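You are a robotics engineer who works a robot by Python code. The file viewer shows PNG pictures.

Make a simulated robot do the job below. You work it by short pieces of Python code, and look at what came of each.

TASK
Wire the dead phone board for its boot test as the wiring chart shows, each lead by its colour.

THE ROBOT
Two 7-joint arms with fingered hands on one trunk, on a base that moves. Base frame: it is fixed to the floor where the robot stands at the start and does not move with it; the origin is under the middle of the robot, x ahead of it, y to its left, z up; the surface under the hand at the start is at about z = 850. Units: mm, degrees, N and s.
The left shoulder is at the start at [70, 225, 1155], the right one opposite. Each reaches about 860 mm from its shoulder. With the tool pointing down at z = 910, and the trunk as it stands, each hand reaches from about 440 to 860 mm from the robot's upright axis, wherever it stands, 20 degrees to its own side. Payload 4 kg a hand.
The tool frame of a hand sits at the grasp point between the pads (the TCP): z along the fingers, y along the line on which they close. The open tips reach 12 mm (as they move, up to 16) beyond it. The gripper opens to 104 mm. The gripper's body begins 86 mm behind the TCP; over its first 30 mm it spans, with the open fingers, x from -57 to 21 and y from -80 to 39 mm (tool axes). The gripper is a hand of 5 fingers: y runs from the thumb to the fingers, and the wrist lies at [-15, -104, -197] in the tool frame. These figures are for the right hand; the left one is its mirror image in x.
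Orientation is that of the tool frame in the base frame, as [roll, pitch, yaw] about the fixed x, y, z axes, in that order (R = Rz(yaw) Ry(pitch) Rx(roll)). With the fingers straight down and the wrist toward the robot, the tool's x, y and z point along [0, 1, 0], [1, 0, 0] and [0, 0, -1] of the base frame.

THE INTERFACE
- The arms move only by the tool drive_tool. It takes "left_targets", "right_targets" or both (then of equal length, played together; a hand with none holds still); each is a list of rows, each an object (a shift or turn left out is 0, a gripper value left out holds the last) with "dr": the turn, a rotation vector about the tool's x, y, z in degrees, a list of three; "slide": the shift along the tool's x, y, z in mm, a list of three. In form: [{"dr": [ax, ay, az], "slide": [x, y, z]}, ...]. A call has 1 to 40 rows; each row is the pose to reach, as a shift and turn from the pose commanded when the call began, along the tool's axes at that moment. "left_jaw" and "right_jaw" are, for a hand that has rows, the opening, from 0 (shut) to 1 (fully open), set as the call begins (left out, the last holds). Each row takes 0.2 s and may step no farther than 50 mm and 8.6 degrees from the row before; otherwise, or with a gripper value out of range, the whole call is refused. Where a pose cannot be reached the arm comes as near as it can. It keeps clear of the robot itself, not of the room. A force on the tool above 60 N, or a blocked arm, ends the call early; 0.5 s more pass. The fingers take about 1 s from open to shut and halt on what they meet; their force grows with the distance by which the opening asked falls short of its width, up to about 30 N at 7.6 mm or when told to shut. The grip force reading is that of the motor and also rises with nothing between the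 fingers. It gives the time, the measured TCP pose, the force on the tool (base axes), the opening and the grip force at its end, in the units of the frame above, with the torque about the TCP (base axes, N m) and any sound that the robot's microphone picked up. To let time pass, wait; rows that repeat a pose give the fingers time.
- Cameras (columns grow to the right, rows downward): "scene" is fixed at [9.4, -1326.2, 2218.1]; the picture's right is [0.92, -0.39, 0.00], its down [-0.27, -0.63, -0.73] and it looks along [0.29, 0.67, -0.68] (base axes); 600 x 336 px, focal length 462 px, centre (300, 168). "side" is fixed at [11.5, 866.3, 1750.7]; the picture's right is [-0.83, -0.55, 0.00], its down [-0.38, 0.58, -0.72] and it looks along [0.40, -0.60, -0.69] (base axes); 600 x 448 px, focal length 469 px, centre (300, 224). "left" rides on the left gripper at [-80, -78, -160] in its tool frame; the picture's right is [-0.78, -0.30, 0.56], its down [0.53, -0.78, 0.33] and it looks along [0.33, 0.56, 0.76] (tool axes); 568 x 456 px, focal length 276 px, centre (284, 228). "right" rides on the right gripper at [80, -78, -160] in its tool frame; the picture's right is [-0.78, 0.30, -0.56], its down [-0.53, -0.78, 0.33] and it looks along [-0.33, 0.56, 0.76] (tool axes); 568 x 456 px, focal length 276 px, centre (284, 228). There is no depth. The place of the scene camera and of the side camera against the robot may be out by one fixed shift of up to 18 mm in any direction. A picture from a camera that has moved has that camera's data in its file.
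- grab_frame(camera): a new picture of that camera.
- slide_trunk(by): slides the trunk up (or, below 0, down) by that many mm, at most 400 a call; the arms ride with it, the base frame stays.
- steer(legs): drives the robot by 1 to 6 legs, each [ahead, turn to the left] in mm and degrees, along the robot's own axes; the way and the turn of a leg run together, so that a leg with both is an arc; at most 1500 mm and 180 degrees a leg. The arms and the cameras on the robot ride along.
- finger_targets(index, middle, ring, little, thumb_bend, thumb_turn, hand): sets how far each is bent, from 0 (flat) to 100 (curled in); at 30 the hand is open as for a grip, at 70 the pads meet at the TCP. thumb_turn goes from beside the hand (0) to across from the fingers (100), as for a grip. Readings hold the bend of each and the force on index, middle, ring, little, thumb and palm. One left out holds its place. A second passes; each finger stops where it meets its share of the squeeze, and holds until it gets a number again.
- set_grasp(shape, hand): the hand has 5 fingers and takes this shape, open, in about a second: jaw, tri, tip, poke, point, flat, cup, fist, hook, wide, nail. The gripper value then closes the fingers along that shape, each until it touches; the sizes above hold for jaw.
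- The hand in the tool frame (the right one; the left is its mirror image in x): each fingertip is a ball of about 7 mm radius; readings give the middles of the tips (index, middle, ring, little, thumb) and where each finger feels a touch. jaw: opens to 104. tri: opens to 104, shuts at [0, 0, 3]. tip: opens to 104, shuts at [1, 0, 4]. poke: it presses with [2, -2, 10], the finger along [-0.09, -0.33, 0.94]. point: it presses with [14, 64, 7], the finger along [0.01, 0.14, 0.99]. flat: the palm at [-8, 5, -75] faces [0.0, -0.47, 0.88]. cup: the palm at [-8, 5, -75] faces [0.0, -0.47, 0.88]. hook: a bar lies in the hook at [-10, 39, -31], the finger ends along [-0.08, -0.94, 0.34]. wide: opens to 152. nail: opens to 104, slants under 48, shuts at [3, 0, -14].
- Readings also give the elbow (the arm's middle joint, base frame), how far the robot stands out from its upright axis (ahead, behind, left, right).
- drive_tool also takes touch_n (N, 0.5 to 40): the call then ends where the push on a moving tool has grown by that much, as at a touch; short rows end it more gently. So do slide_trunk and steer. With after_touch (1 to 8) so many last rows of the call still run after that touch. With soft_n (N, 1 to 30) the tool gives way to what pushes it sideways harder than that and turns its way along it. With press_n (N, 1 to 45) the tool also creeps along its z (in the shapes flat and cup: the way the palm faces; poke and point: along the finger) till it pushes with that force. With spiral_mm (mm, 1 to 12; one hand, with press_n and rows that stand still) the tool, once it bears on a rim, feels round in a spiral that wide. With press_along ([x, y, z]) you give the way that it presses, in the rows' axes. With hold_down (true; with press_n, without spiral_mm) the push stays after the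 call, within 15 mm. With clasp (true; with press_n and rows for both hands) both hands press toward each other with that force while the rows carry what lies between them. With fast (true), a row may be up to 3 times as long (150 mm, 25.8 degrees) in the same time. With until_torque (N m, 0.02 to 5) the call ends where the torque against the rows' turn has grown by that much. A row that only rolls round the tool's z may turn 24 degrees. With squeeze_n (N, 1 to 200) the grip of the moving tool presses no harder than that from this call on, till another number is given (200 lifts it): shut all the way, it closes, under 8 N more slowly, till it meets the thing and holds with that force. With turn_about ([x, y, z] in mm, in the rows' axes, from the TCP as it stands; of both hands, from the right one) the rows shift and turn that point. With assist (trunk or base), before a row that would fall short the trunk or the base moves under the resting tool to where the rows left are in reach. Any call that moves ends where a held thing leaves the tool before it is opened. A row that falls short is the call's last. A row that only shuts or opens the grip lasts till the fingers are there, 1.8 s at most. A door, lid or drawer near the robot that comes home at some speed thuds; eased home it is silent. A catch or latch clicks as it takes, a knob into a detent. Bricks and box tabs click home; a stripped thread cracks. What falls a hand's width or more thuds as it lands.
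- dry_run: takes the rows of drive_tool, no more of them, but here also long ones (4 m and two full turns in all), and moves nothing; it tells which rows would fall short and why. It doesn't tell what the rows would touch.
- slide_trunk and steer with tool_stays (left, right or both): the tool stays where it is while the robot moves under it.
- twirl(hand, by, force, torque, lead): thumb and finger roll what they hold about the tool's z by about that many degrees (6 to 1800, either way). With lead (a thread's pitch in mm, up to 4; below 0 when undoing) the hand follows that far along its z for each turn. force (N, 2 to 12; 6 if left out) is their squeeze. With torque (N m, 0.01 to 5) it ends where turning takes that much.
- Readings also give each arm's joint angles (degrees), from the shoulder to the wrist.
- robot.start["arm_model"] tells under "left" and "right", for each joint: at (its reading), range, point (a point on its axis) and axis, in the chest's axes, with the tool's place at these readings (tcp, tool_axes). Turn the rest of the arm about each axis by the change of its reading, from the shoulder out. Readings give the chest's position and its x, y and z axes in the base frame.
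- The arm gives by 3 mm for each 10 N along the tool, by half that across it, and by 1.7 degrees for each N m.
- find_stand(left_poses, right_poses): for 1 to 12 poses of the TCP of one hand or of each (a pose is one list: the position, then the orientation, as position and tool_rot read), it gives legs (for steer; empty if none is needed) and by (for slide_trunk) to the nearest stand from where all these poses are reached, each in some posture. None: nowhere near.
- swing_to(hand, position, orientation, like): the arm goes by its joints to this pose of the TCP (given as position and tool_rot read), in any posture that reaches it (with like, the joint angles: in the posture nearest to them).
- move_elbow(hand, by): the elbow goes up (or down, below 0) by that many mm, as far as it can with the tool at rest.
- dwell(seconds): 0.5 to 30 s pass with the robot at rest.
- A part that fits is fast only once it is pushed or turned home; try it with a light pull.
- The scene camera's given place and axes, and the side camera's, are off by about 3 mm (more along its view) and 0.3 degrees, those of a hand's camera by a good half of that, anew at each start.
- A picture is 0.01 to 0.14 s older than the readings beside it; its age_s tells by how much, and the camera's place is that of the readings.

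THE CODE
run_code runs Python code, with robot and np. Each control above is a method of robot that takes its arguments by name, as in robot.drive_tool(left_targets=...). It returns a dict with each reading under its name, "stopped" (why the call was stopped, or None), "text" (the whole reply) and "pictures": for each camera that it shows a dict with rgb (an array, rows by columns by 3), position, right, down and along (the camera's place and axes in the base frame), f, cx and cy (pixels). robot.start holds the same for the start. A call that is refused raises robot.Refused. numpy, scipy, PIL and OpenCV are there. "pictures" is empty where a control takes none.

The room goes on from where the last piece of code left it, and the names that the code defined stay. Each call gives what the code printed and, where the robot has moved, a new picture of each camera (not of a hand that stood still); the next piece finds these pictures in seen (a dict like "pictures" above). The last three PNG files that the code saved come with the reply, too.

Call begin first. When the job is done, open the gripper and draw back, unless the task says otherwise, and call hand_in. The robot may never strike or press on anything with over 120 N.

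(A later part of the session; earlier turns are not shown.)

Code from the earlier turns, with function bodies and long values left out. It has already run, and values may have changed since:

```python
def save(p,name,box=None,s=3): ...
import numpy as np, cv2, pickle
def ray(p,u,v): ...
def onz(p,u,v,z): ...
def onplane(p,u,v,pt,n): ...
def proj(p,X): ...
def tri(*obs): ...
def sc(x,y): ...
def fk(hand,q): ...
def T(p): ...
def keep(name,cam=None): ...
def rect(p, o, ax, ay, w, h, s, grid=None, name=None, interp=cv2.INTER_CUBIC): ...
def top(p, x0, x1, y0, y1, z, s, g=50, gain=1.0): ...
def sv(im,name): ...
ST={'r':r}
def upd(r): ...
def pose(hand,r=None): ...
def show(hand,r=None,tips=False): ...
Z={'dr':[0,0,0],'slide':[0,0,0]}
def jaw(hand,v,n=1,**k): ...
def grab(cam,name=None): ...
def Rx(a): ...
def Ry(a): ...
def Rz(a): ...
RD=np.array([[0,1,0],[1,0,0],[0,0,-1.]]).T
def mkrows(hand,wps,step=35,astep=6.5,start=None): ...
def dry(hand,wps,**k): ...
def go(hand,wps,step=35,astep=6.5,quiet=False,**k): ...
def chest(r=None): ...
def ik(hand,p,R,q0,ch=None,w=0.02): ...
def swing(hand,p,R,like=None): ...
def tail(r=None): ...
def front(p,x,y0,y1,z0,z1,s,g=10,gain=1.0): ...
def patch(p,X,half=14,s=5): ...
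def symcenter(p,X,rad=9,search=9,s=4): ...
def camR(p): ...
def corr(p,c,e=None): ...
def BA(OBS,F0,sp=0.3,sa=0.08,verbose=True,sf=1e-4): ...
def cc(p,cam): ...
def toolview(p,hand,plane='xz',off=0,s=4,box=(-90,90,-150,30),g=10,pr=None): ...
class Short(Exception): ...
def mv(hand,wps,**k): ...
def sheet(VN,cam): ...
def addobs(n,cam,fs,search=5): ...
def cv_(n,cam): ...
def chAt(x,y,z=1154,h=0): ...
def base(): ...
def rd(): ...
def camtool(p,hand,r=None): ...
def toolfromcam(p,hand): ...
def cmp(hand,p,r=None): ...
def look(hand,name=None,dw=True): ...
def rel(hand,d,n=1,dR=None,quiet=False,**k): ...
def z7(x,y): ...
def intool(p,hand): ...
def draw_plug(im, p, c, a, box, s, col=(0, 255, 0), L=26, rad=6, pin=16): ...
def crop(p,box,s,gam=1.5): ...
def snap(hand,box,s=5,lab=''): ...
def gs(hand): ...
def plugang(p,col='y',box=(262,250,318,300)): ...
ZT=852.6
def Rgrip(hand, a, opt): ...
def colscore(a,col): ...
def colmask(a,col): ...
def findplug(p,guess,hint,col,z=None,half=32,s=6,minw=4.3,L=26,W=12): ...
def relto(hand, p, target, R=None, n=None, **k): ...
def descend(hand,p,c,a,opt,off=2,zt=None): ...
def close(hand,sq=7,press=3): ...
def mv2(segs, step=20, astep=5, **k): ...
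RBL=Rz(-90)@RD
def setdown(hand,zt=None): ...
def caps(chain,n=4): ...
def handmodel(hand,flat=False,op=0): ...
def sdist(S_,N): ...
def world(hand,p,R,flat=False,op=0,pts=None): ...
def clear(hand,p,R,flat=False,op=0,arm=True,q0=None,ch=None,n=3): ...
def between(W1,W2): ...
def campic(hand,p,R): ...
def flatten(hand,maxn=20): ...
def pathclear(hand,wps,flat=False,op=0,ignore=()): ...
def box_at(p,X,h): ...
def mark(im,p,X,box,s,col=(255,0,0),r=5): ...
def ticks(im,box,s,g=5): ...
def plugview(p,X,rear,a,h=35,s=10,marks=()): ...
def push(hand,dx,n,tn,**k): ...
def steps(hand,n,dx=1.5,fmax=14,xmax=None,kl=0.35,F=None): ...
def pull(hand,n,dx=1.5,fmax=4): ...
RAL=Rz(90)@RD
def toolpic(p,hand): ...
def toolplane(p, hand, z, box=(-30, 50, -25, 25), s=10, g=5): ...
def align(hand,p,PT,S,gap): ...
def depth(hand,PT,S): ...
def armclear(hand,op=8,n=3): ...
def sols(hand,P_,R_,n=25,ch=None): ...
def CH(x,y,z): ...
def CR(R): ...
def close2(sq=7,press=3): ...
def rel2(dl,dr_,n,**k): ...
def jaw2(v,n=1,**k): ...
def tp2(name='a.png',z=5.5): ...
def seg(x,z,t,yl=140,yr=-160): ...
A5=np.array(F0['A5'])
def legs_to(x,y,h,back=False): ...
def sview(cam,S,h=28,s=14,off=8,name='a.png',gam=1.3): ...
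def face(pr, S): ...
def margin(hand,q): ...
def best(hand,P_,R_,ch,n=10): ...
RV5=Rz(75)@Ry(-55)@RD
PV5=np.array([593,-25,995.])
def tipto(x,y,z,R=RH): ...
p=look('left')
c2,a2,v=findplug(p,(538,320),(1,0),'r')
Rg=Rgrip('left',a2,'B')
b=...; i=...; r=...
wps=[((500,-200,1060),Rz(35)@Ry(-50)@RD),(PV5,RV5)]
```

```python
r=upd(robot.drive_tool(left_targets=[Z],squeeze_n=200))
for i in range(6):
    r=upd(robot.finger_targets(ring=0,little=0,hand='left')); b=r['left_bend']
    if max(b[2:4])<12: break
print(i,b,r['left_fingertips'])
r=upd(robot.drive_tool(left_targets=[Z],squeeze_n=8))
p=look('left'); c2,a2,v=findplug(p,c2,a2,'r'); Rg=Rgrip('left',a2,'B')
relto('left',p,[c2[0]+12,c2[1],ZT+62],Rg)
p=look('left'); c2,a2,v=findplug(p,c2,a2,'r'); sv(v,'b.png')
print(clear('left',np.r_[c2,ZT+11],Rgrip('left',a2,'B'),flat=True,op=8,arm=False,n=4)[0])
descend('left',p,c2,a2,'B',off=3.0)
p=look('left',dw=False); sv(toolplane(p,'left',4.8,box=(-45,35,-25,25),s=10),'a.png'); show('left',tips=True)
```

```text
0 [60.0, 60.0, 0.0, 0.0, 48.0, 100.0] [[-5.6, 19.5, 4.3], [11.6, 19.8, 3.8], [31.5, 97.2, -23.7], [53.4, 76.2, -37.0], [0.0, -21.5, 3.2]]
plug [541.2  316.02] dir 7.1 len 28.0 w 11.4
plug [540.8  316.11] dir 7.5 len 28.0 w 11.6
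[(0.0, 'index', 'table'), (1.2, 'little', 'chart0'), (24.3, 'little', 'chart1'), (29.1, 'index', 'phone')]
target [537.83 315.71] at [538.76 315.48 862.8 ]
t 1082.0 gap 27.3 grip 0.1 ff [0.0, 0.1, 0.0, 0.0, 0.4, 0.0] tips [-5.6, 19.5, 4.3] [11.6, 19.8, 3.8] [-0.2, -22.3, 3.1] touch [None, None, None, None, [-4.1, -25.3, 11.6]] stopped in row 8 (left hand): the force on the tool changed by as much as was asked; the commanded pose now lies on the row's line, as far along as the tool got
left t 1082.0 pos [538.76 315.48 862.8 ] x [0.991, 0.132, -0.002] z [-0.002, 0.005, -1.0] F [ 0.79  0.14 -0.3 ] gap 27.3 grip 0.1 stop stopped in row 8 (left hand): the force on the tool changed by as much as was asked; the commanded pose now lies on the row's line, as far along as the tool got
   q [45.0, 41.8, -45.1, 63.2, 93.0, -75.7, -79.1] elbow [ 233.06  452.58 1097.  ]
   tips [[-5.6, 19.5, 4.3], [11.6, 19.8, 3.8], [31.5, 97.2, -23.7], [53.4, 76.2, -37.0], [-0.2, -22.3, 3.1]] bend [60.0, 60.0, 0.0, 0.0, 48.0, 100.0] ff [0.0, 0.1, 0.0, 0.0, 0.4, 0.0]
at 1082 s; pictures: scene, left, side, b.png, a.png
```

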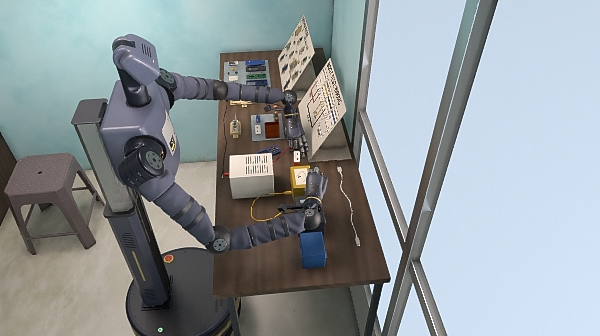

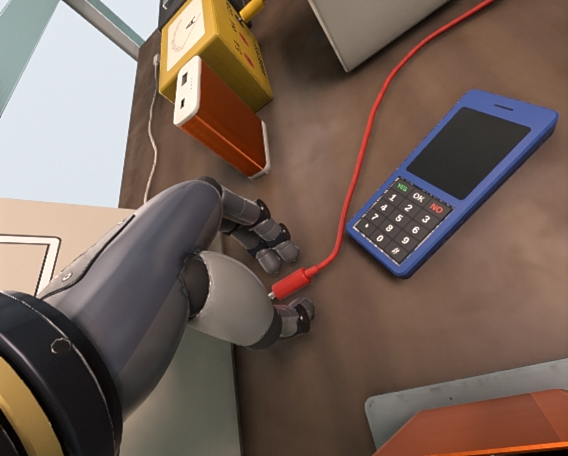

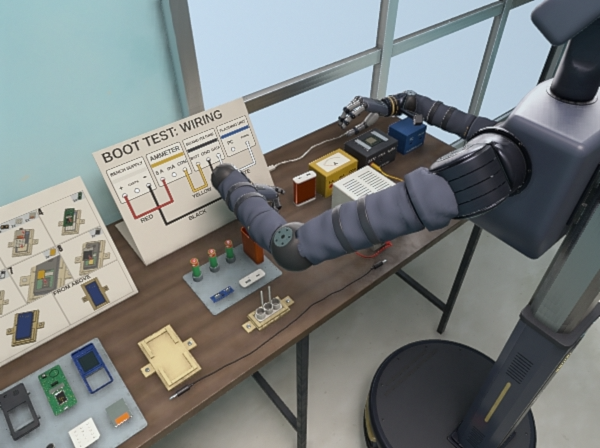

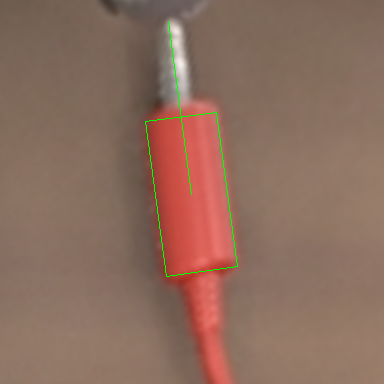

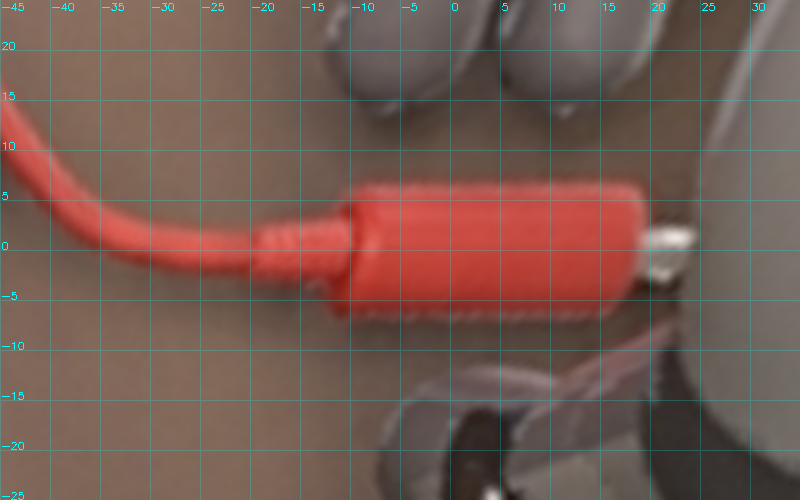

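```python
rel('left',[0,0,-0.8],1,quiet=True)
for i in range(4):
    r=upd(robot.finger_targets(index=80,middle=80,thumb_bend=80,hand='left')); gs('left')
    if r['left_finger forces'][4]>5: break
rel('left',[0,0,16],2,quiet=True); gs('left'); print(ST['r']['left_bend'])
p=look('left',dw=False); sv(toolplane(p,'left',5.3,box=(-45,35,-25,25),s=10),'a.png')
```

```text
t 1083.8 gap 9.0 grip 1.3 ff [0.2, 0.2, 0.1, 0.1, 2.8, 0.0] tips [-6.0, 4.2, -0.7] [10.3, 3.8, -3.2] [0.4, -19.5, 3.6] touch [None, None, None, None, [-2.8, -20.1, 11.2]] None
t 1085.3 gap 4.5 grip 2.7 ff [3.7, 0.0, 0.1, 0.0, 1.7, 0.0] tips [-4.5, -3.7, -5.7] [9.7, -10.5, -16.2] [-0.6, -20.2, 2.9] touch [[-4.4, -6.2, 1.7], None, None, None, [-1.1, -13.7, 5.1]] None
t 1086.2 gap 0.0 grip 0.1 ff [0.1, 0.1, 0.0, 0.0, 0.1, 0.0] tips [-5.7, -5.2, -8.3] [9.7, -10.5, -16.2] [-0.7, -13.3, 2.8] touch None None
t 1087.3 gap 0.0 grip 3.8 ff [0.0, 0.0, 0.1, 0.1, 7.9, 0.0] tips [-6.2, -5.4, -7.0] [10.0, -9.2, -16.4] [-1.2, -13.7, 3.4] touch [None, None, None, None, [-2.3, -10.5, 1.6]] None
t 1088.0 gap 0.0 grip 0.1 ff [0.0, 0.1, 0.0, 0.1, 0.1, 0.0] tips [-6.2, -5.4, -7.0] [10.0, -9.2, -16.4] [-1.2, -12.0, 2.5] touch None None
[76.0, 80.0, 0.0, 0.0, 68.0, 100.0]
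at 1088 s; pictures: scene, left, side, a.png
```

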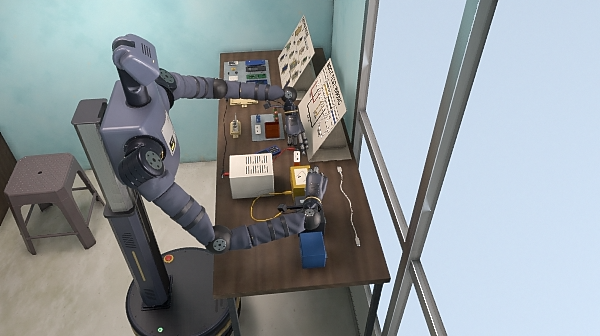

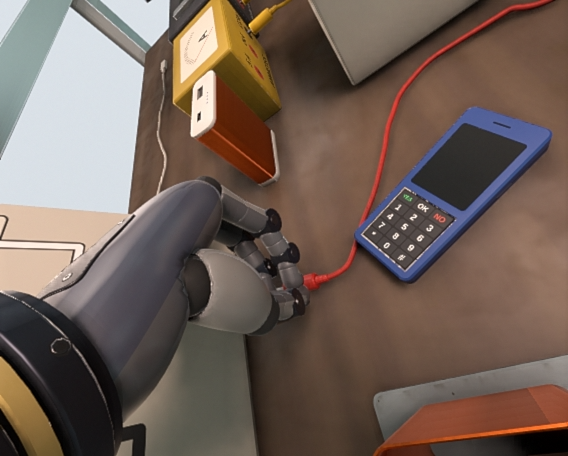

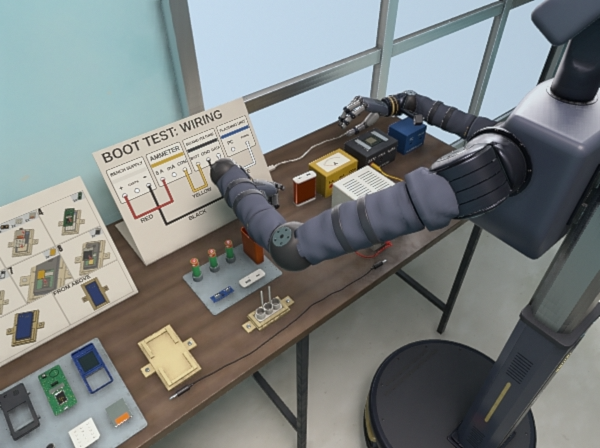

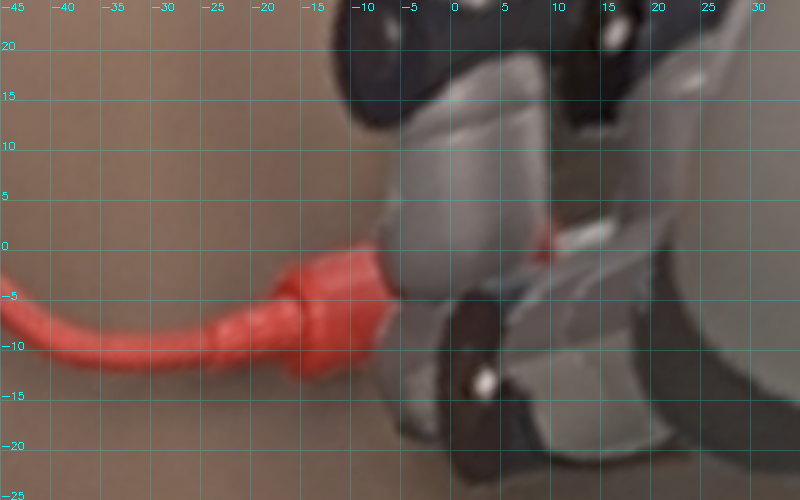

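```python
rel('left',[0,0,30],2,quiet=True)
r=upd(robot.drive_tool(left_targets=[Z],squeeze_n=200))
for i in range(2): r=upd(robot.finger_targets(index=61,middle=61,thumb_bend=65,hand='left'))
gs('left'); print(r['left_bend'])
r=upd(robot.drive_tool(left_targets=[Z],squeeze_n=8))
rel('left',[14,0,6],1,quiet=True)
p=look('left'); c2,a2,v=findplug(p,c2,a2,'r'); sv(v,'b.png')
nn=np.array([a2[1],-a2[0]])
descend('left',p,c2-0.7*nn,a2,'B',off=3.0)
p=look('left',dw=False); sv(toolplane(p,'left',4.8,box=(-45,35,-25,25),s=10),'a.png'); show('left',tips=True)
```

```text
t 1091.2 gap 18.4 grip 0.0 ff [0.1, 0.1, 0.0, 0.0, 0.0, 0.0] tips [-5.9, 19.3, 3.9] [11.3, 19.1, 3.5] [-1.1, -14.0, 2.7] touch None None
[61.0, 61.0, 0.0, 0.0, 66.0, 100.0]
plug [541.94 313.84] dir -6.8 len 29.0 w 11.3
target [539.04 314.89] at [538.82 315.29 862.7 ]
t 1096.2 gap 21.1 grip 0.1 ff [0.1, 0.0, 0.0, 0.0, 0.2, 0.0] tips [-5.9, 19.3, 3.9] [11.3, 19.1, 3.5] [-1.2, -16.7, 2.6] touch None stopped in row 6 (left hand): the force on the tool changed by as much as was asked; the commanded pose now lies on the row's line, as far along as the tool got
left t 1096.2 pos [538.82 315.29 862.7 ] x [0.993, -0.115, -0.003] z [-0.003, 0.002, -1.0] F [ 0.37 -0.51  0.7 ] gap 21.1 grip 0.1 stop stopped in row 6 (left hand): the force on the tool changed by as much as was asked; the commanded pose now lies on the row's line, as far along as the tool got
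   q [49.6, 37.2, -46.2, 54.0, 92.7, -85.5, -94.1] elbow [ 258.18  430.45 1101.7 ]
   tips [[-5.9, 19.3, 3.9], [11.3, 19.1, 3.5], [31.5, 97.2, -23.7], [53.4, 76.2, -37.0], [-1.2, -16.7, 2.6]] bend [61.0, 61.0, 0.0, 0.0, 48.0, 100.0] ff [0.1, 0.0, 0.0, 0.0, 0.2, 0.0]
at 1096 s; pictures: scene, left, side, b.png, a.png
```

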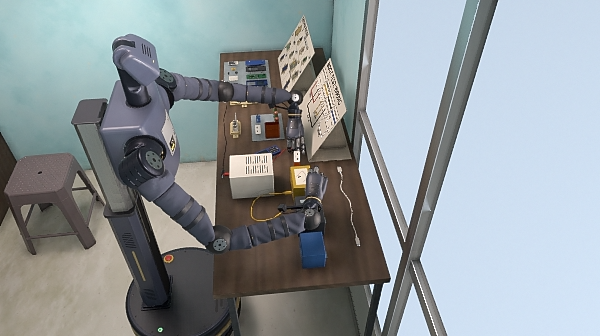

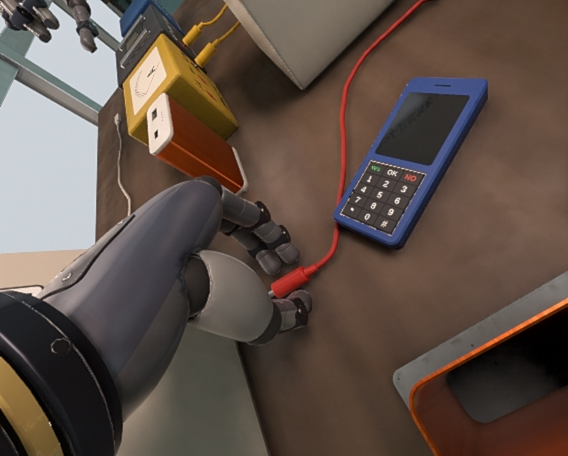

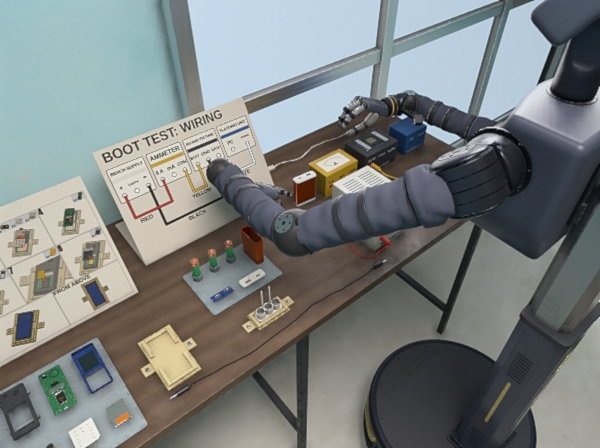

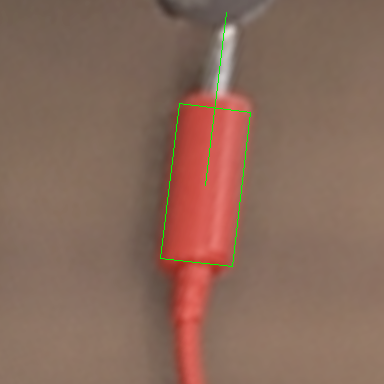

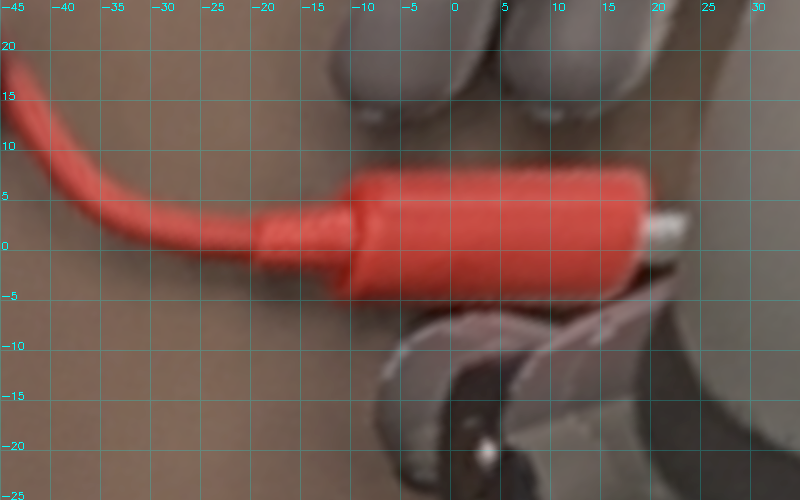

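```python
for i in range(4):
    r=upd(robot.finger_targets(index=70,middle=70,thumb_bend=71,hand='left')); gs('left'); print(r['left_bend'])
    if r['left_finger forces'][4]>5 and r['left_finger forces'][0]>2: break
p=look('left',dw=False); sv(toolplane(p,'left',4.8,box=(-45,35,-25,25),s=10),'a.png')
```

```text
t 1097.5 gap 7.8 grip 6.0 ff [2.9, 4.2, 0.1, 0.0, 5.3, 0.0] tips [-6.0, 18.2, 4.7] [12.4, 14.9, 4.8] [-1.8, -4.1, 1.7] touch [[-7.6, 12.4, 5.8], [10.8, 12.3, 9.4], None, None, [-2.3, 0.1, 5.5]] None
[61.0, 63.0, 0.0, 0.0, 72.0, 100.0]
at 1098 s; pictures: scene, left, side, a.png
```

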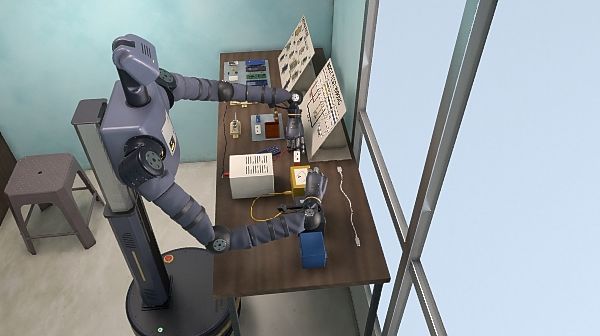

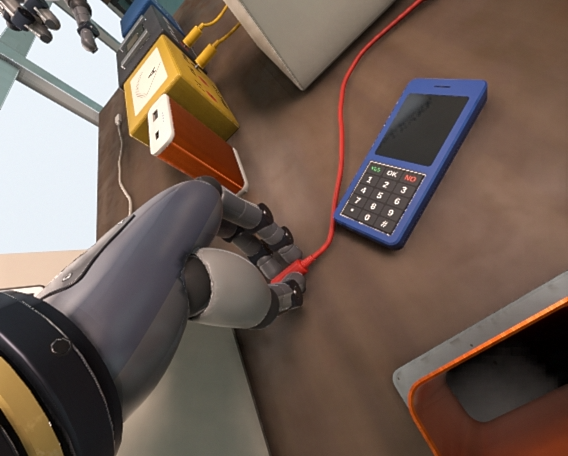

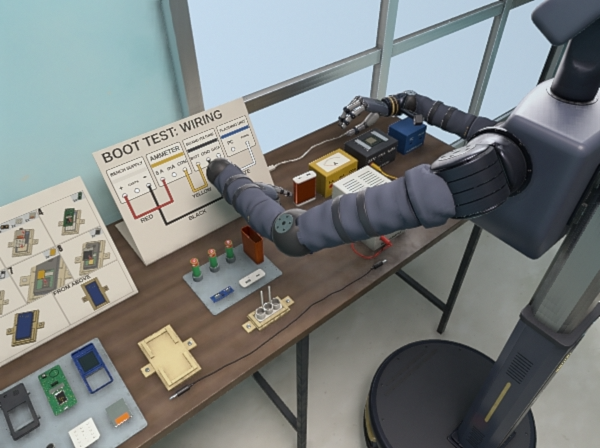

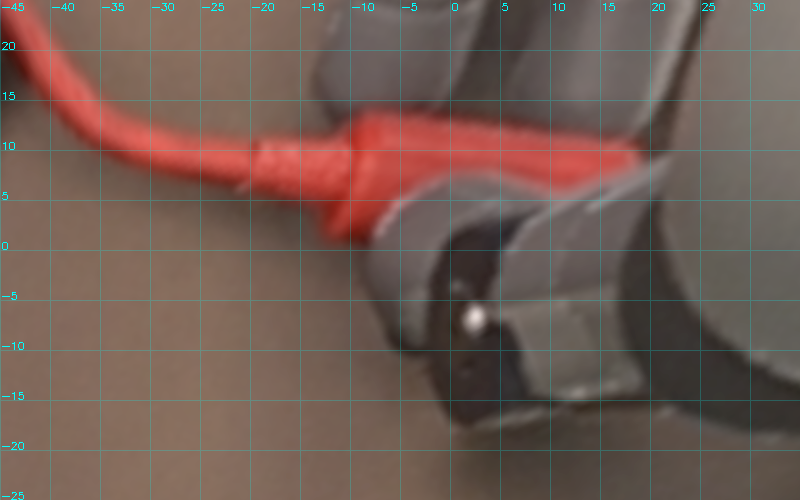

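```python
def fingers(i,m,t,n=1,hand='left',q=False):
    for k in range(n): r=upd(robot.finger_targets(index=i,middle=m,thumb_bend=t,hand=hand))
    if not q: gs(hand); print(r[hand+'_bend'])
    return r
fingers(61,61,61,2)
rel('left',[0,0,25],2,quiet=True); rel('left',[14,0,25],1,quiet=True)
p=look('left'); c2,a2,v=findplug(p,c2,a2,'r'); sv(v,'b.png')
nn=np.array([a2[1],-a2[0]])
descend('left',p,c2+1.2*nn,a2,'B',off=3.0)
rel('left',[0,0,2.0],1,quiet=True)
fingers(67,67,65,2)
p=look('left',dw=False); sv(toolplane(p,'left',6.5,box=(-45,35,-25,25),s=10),'a.png'); show('left',tips=True)
```

```text
t 1100.1 gap 22.8 grip 0.8 ff [0.0, 2.5, 0.0, 0.0, 0.0, 0.0] tips [-6.2, 18.9, 3.5] [12.3, 15.0, 4.9] [-1.1, -19.3, 1.8] touch [None, [7.7, 13.7, 12.8], None, None, None] None
[61.0, 63.0, 0.0, 0.0, 61.0, 100.0]
plug [541.24 309.76] dir 0.5 len 27.5 w 11.7
target [538.25 308.53] at [539.42 309.3  862.4 ]
t 1105.9 gap 22.0 grip 0.1 ff [0.3, 0.0, 0.0, 0.0, 0.0, 0.1] tips [-6.2, 18.9, 3.5] [10.3, 18.7, 4.2] [-0.6, -18.2, 2.1] touch [[-10.4, 19.4, 11.9], None, None, None, None] stopped in row 8 (left hand): the force on the tool changed by as much as was asked; the commanded pose now lies on the row's line, as far along as the tool got
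t 1108.9 gap 9.8 grip 0.2 ff [0.1, 0.2, 0.0, 0.0, 0.1, 0.0] tips [-6.0, 11.4, 3.7] [10.6, 10.7, 4.1] [-1.7, -12.1, 2.2] touch None None
[67.0, 67.0, 0.0, 0.0, 64.0, 100.0]
left t 1108.9 pos [538.86 311.12 864.1 ] x [1.0, 0.009, 0.002] z [0.002, -0.007, -1.0] F [ 0.6  -0.23  0.7 ] gap 9.8 grip 0.2 stop None
   q [46.2, 39.0, -43.4, 59.6, 91.9, -81.2, -86.0] elbow [ 244.81  442.42 1095.7 ]
   tips [[-6.0, 11.4, 3.7], [10.6, 10.7, 4.1], [31.5, 97.2, -23.7], [53.4, 76.2, -37.0], [-1.7, -12.1, 2.2]] bend [67.0, 67.0, 0.0, 0.0, 64.0, 100.0] ff [0.1, 0.2, 0.0, 0.0, 0.1, 0.0]
at 1109 s; pictures: scene, left, side, b.png, a.png
```

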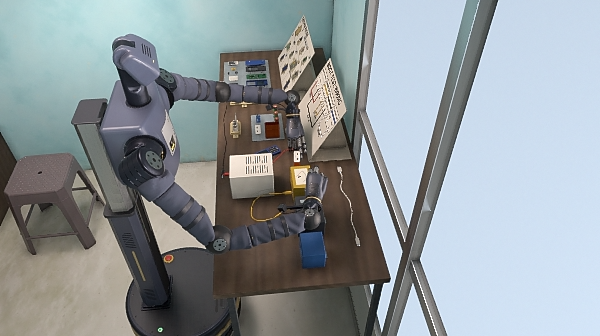

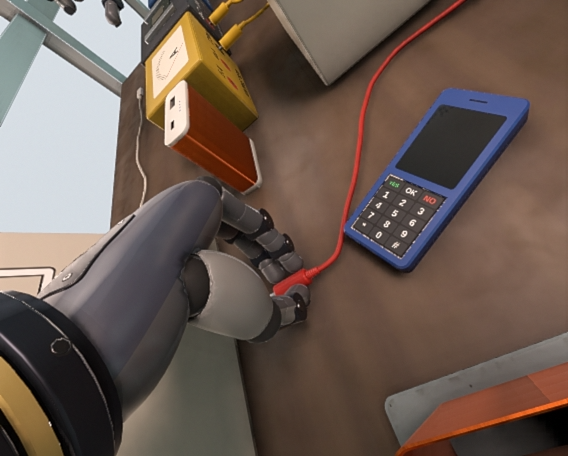

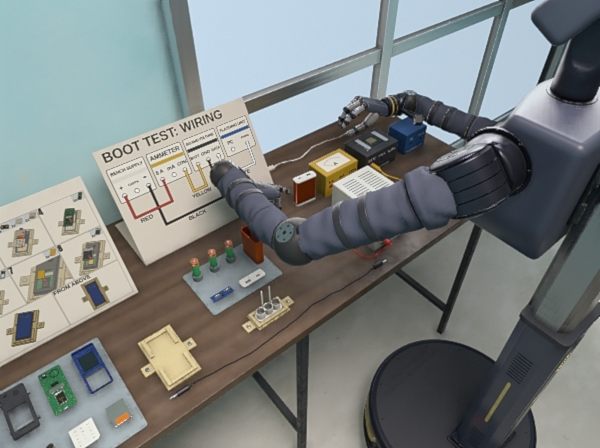

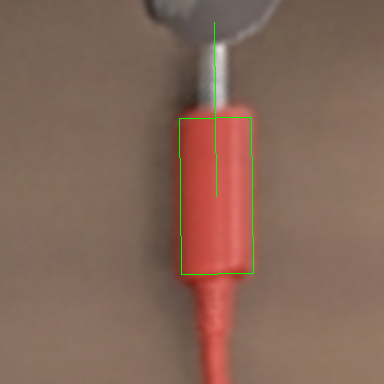

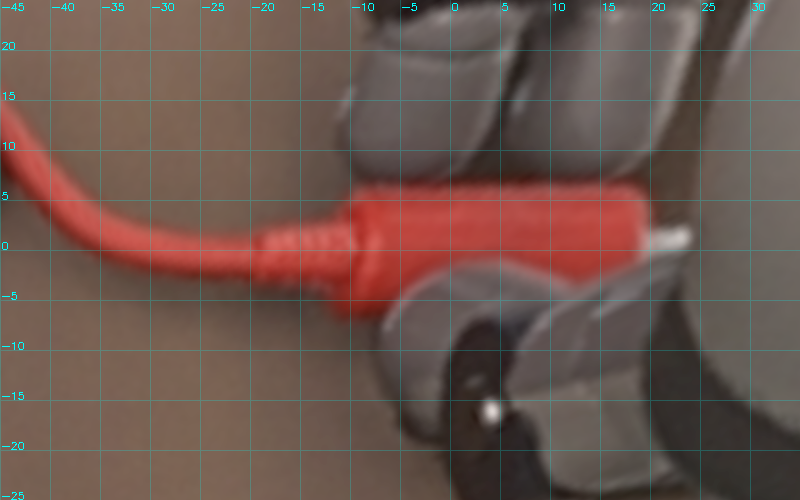

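```python
rel('left',[0,0,-1.2],1,dR=[-3,0,0],quiet=True)
r=upd(robot.drive_tool(left_targets=[Z]*4,press_n=3.5)); show('left'); gs('left')
fingers(70,70,70,1)
rel('left',[0,0,16],2,quiet=True); gs('left')
p=look('left',dw=False); sv(toolplane(p,'left',5.0,box=(-45,35,-25,25),s=10),'a.png')
```

```text
left t 1110.6 pos [539.72 311.39 861.6 ] x [1.0, 0.007, 0.007] z [0.007, -0.056, -0.998] F [ 0.08 -0.92  2.7 ] gap 8.3 grip 1.8 stop None
   q [45.7, 38.4, -42.0, 57.0, 94.1, -81.7, -89.1] elbow [ 244.35  438.5  1093.  ]
t 1110.6 gap 8.3 grip 1.8 ff [0.8, 1.2, 0.0, 0.0, 1.9, 0.0] tips [-6.0, 11.4, 3.7] [10.4, 11.1, 4.3] [-2.4, -11.6, 0.7] touch [[-5.6, 5.4, 4.2], [10.0, 5.1, 4.5], None, None, [-2.5, -5.6, 3.2]] None
t 1111.5 gap 8.3 grip 3.5 ff [1.1, 2.7, 0.0, 0.1, 3.2, 0.0] tips [-6.1, 9.7, 5.0] [11.6, 8.8, 4.9] [-0.7, -13.8, 1.9] touch [[-6.4, 3.7, 5.7], [11.4, 3.1, 5.7], None, None, [-0.8, -7.2, 5.2]] None
[67.0, 68.0, 0.0, 0.0, 66.0, 100.0]
t 1112.4 gap 8.4 grip 2.7 ff [0.9, 1.5, 0.1, 0.0, 2.3, 0.0] tips [-6.3, 9.5, 5.2] [10.6, 6.9, 3.6] [-1.4, -13.8, 2.3] touch [[-7.3, 2.2, 6.5], [9.8, 1.2, 6.3], None, None, [-1.0, -7.8, 5.8]] None
at 1112 s; pictures: scene, left, side, a.png
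```

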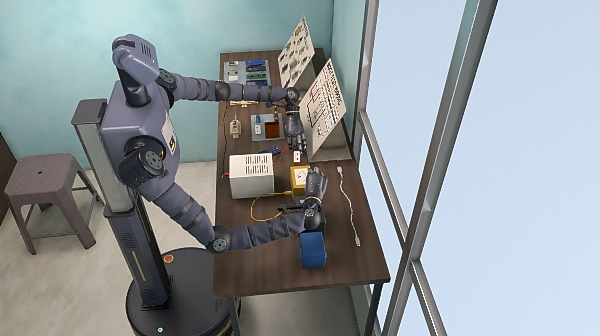

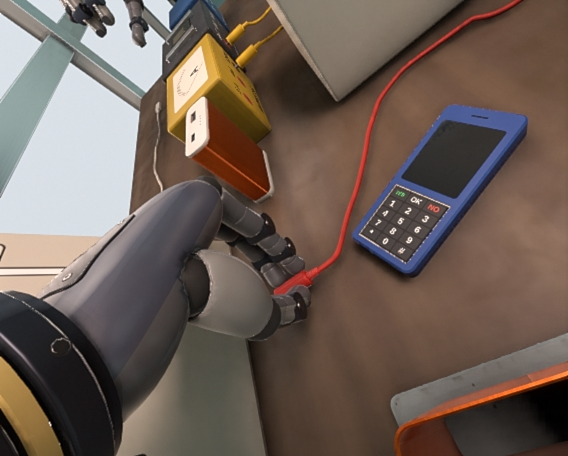

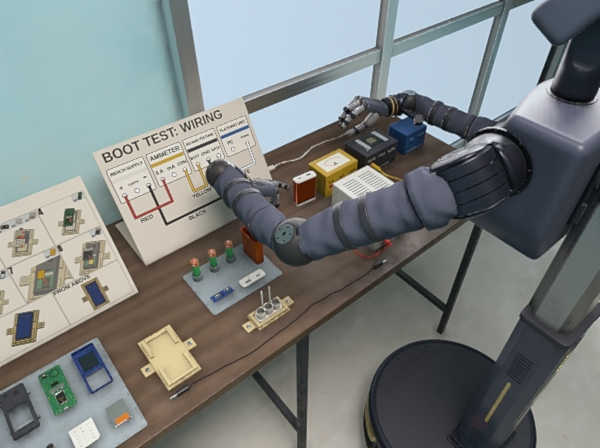

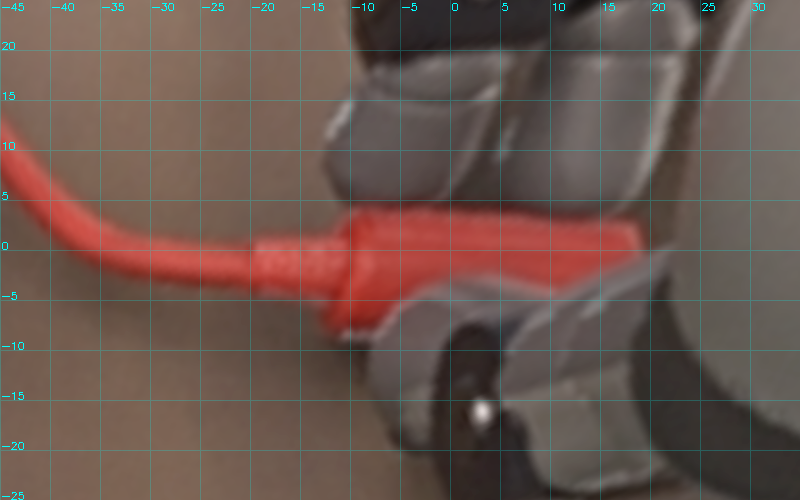

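```python
fingers(71,70,71,1)
p=look('left',dw=False); sv(toolplane(p,'left',5.5,box=(-45,35,-25,25),s=10),'a.png')
```

```text
t 1113.3 gap 0.0 grip 0.0 ff [0.0, 0.1, 0.0, 0.1, 0.1, 0.0] tips [-7.4, 7.5, 4.5] [10.8, 5.1, 4.7] [-1.5, -4.4, 1.1] touch None None
[69.0, 70.0, 0.0, 0.0, 69.0, 100.0]
at 1113 s; pictures: scene, left, side, a.png
```

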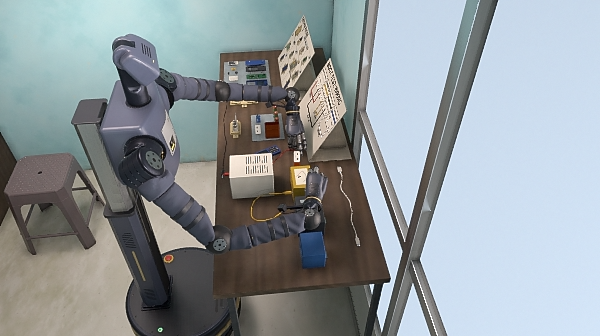

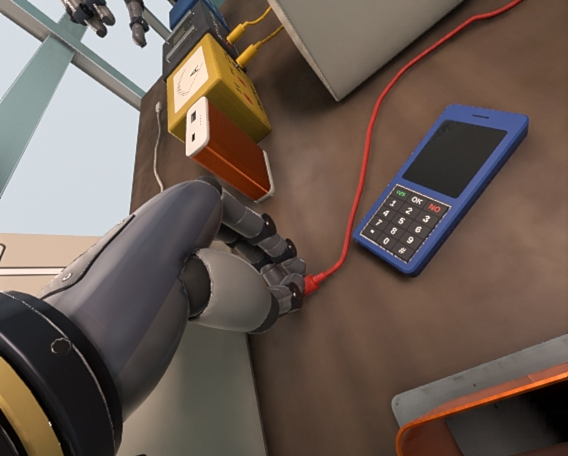

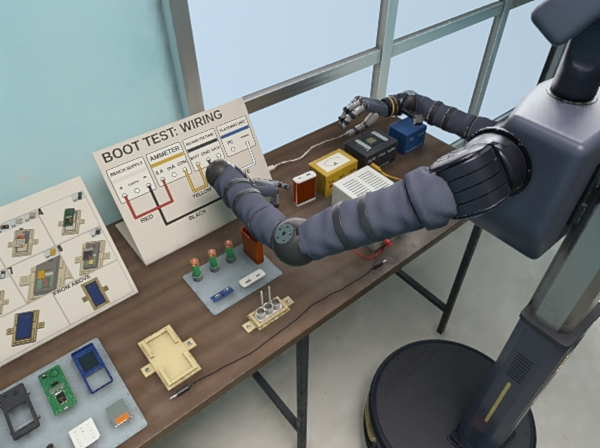

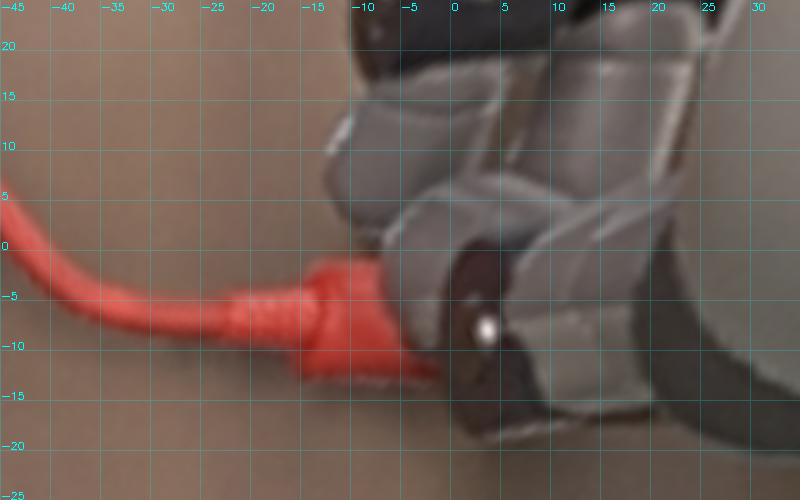

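```python
rel('left',[10,0,36],2,dR=[3,0,0],quiet=True)
r=upd(robot.drive_tool(left_targets=[Z],left_jaw=0.27,squeeze_n=200)); r=upd(robot.set_grasp(shape='tri',hand='left')); jaw('left',0.27); print(ST['r']['left_fingertips'])
p=look('left'); c2,a2,v=findplug(p,c2,a2,'r'); sv(v,'b.png')
RE=Rx(-11)@RBL; PE=np.array([395,158.0,979+6])-RE@np.array([0,-1.8,5.0]); print(PE)
wps=[((520,300,915),RBL),((440,240,975),RE),((400,205,1008),RE),(PE+[0,0,12],RE)]
print(dry('left',wps)['text'][:200]); print(pathclear('left',wps,ignore=('table',)))
descend('left',p,c2,a2,'B',off=1.0)
p=look('left',dw=False); sv(toolplane(p,'left',4.8,box=(-45,35,-25,25),s=10),'a.png')
```

```text
[[-8.7, 21.2, 3.8], [9.9, 21.0, 4.5], [25.6, -6.7, -55.4], [37.3, -7.9, -61.9], [-0.2, -21.5, 2.6]]
plug [544.85 310.62] dir 2.3 len 28.5 w 11.6
[395.   157.19 990.25]
every row is in reach
left fingertips at the last pose, as now bent (base frame): [[410.0, 15.0, 1002.0], [426.0, 10.0, 1002.0], [453.0, 42.0, 1054.0], [465.0, 41.0, 1060.0], [430.0, 53.0, 995.0]]
[(37.9, 'index', 'phone'), (42.4, 'middle', 'bank'), (34.3, 'index', 'supply'), (11.6, 'thumb', 'supply')]
target [543.85 310.58] at [542.21 310.8  862.  ]
t 1121.7 gap 28.1 grip 0.1 ff [0.2, 0.1, 0.0, 0.0, 0.2, 0.0] tips [-8.4, 20.9, 4.3] [9.9, 21.0, 4.5] [-0.5, -22.3, 3.3] touch None stopped in row 7 (left hand): the force on the tool changed by as much as was asked; the commanded pose now lies on the row's line, as far along as the tool got
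at 1122 s; pictures: scene, left, side, b.png, a.png
```

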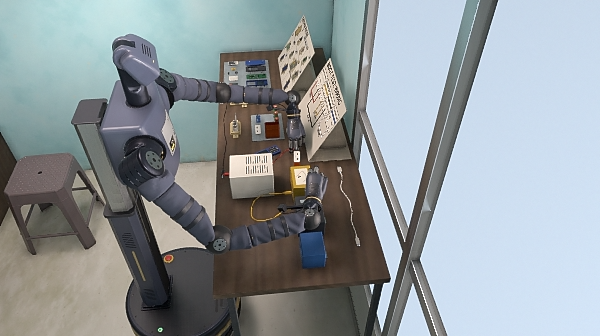

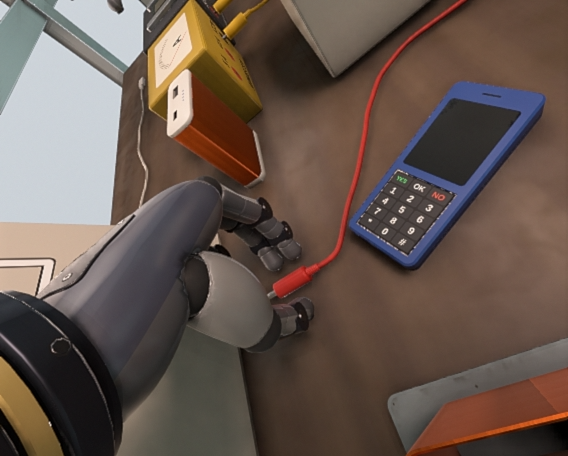

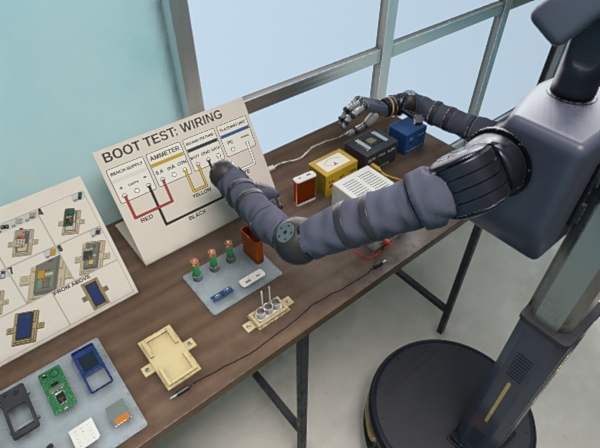

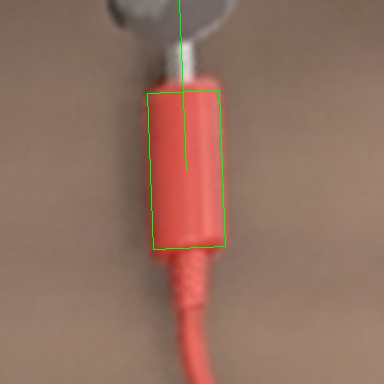

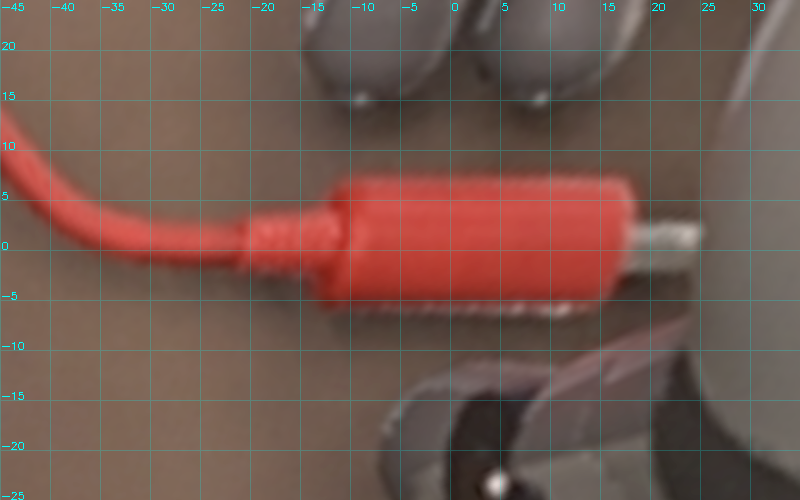

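```python
close('left'); rel('left',[0,0,16],1,quiet=True)
mv('left',wps,step=30); gs('left')
p=look('left',dw=False); print(p['tool'][0])
sv(top(p,340,460,120,200,979,8,5,1.0),'b.png'); sv(toolplane(p,'left',5.3,box=(-45,35,-25,25),s=10),'a.png')
```

```text
t 1124.1 gap 6.7 grip 7.1 ff [3.1, 3.6, 0.1, 0.0, 9.6, 0.0] tips [-8.9, 8.0, 4.0] [9.4, 8.5, 3.6] [-0.1, -12.7, 3.1] touch [[-9.0, 3.3, 5.1], [8.8, 3.4, 5.4], None, None, [-0.5, -9.1, 7.0]] None
left t 1127.5 pos [ 395.51  157.33 1003.2 ] x [1.0, 0.005, -0.007] z [-0.006, -0.191, -0.982] F [ 0.21  1.01 -0.9 ] gap 6.5 grip 6.9 stop None
   q [34.8, 50.0, -36.6, 114.2, 96.3, -72.9, -45.9] elbow [ 180.52  494.14 1095.6 ]
   err [0.51 0.14 0.95] [-0.   0.4  0.3]
t 1127.5 gap 6.5 grip 6.9 ff [3.3, 3.2, 0.0, 0.1, 6.7, 0.0] tips [-8.9, 8.0, 4.0] [9.4, 8.5, 3.6] [-1.8, -13.6, 2.6] touch [[-9.6, 3.8, 5.2], [7.7, 3.9, 5.1], None, None, [-1.0, -7.4, 3.7]] None
[ 395.25  156.52 1003.09]
at 1127 s; pictures: scene, left, side, b.png, a.png
```

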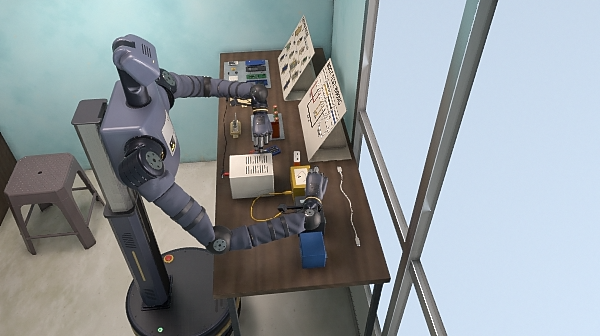

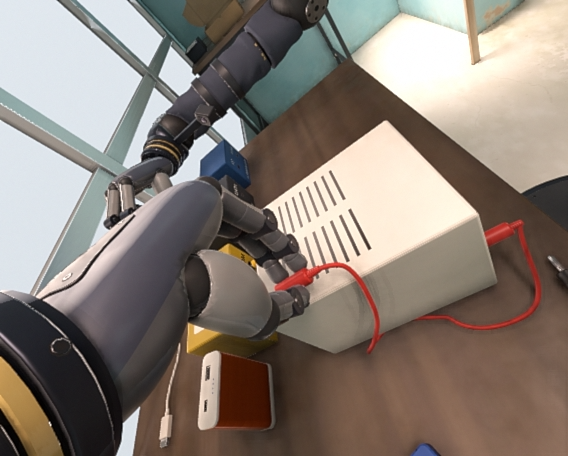

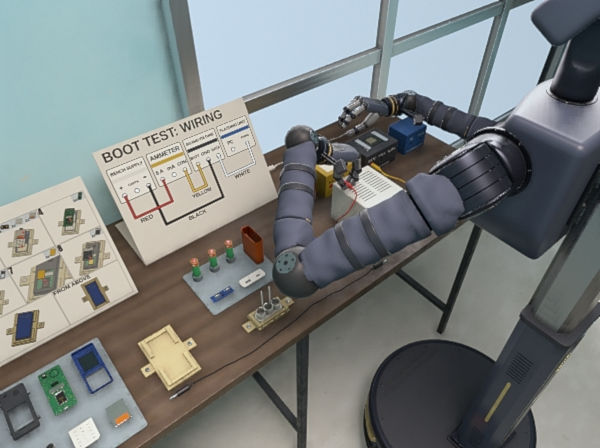

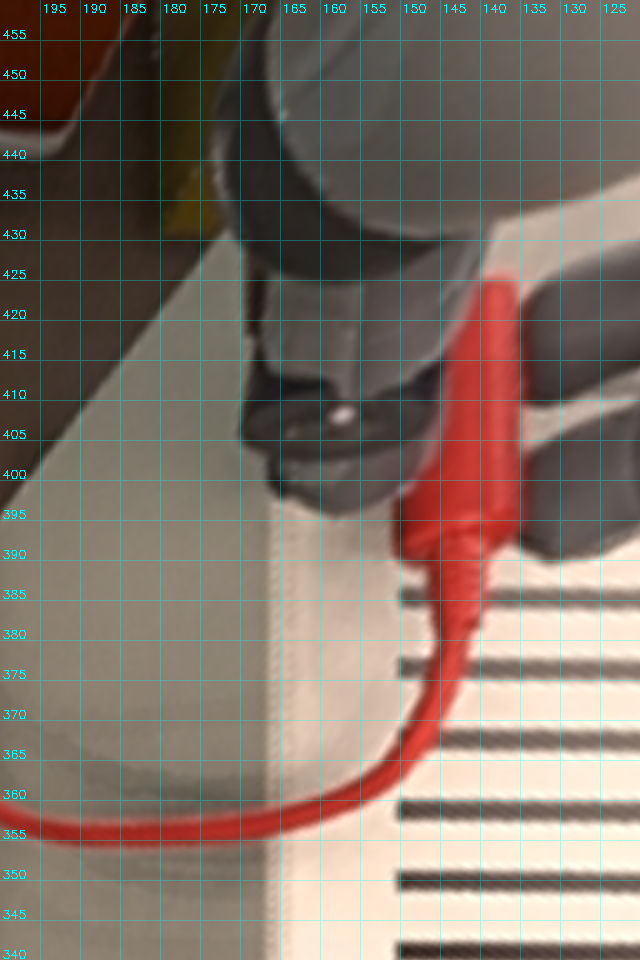

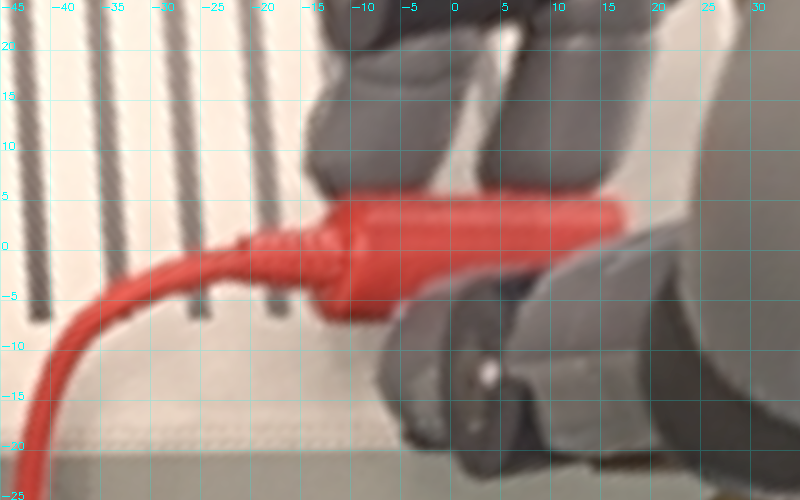

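```python
rel('left',[0,0,-9],1,quiet=True)
r=rel('left',[0,0,-9],7,touch_n=1.2,quiet=True); show('left'); gs('left')
r=upd(robot.drive_tool(left_targets=[Z]*3,left_jaw=0,squeeze_n=2)); gs('left')
r=upd(robot.drive_tool(left_targets=[Z]*6,press_n=5,press_along=(pose('left')[1].T@np.array([0,0,-1.])).tolist())); show('left'); gs('left')
p=look('left',dw=False); sv(toolplane(p,'left',4.0,box=(-45,35,-25,25),s=10),'a.png')
```

```text
left t 1130.1 pos [396.9  158.92 987.8 ] x [1.0, 0.005, -0.007] z [-0.006, -0.193, -0.981] F [ 0.43 -0.7   1.4 ] gap 5.9 grip 6.9 stop stopped in row 7 (left hand): the force on the tool changed by as much as was asked; the commanded pose now lies on the row's line, as far along as the tool got
   q [33.1, 49.7, -37.1, 113.0, 95.5, -71.8, -47.9] elbow [ 176.68  488.33 1087.4 ]
t 1130.1 gap 5.9 grip 6.9 ff [3.1, 3.5, 0.0, 0.1, 6.4, 0.0] tips [-9.1, 9.6, 3.4] [9.4, 8.5, 3.6] [-1.8, -12.3, 2.9] touch [[-9.0, 4.9, 6.3], [7.8, 4.0, 4.8], None, None, [-1.0, -6.7, 4.8]] stopped in row 7 (left hand): the force on the tool changed by as much as was asked; the commanded pose now lies on the row's line, as far along as the tool got
t 1131.1 gap 5.6 grip 2.3 ff [1.5, 1.9, 0.0, 0.0, 3.6, 0.0] tips [-8.8, 9.1, 4.5] [8.4, 8.7, 4.4] [-0.7, -12.3, 2.4] touch [[-9.2, 3.4, 5.9], [8.0, 3.8, 5.9], None, None, [-1.0, -8.6, 5.0]] None
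left t 1132.6 pos [396.19 156.5  987.4 ] x [1.0, 0.007, -0.005] z [-0.004, -0.193, -0.981] F [-0.82 -0.05  6.3 ] gap 5.6 grip 2.0 stop None
   q [32.9, 49.8, -37.1, 112.9, 95.5, -71.6, -48.2] elbow [ 178.65  490.73 1091.1 ]
t 1132.6 gap 5.6 grip 2.0 ff [2.1, 2.5, 0.0, 0.1, 4.3, 0.0] tips [-8.8, 9.1, 4.5] [8.4, 8.7, 4.4] [-0.7, -14.2, 3.5] touch [[-8.5, 4.0, 5.5], [8.7, 4.5, 3.8], None, None, [-1.8, -8.4, 4.9]] None
at 1133 s; pictures: scene, left, side, a.png
```

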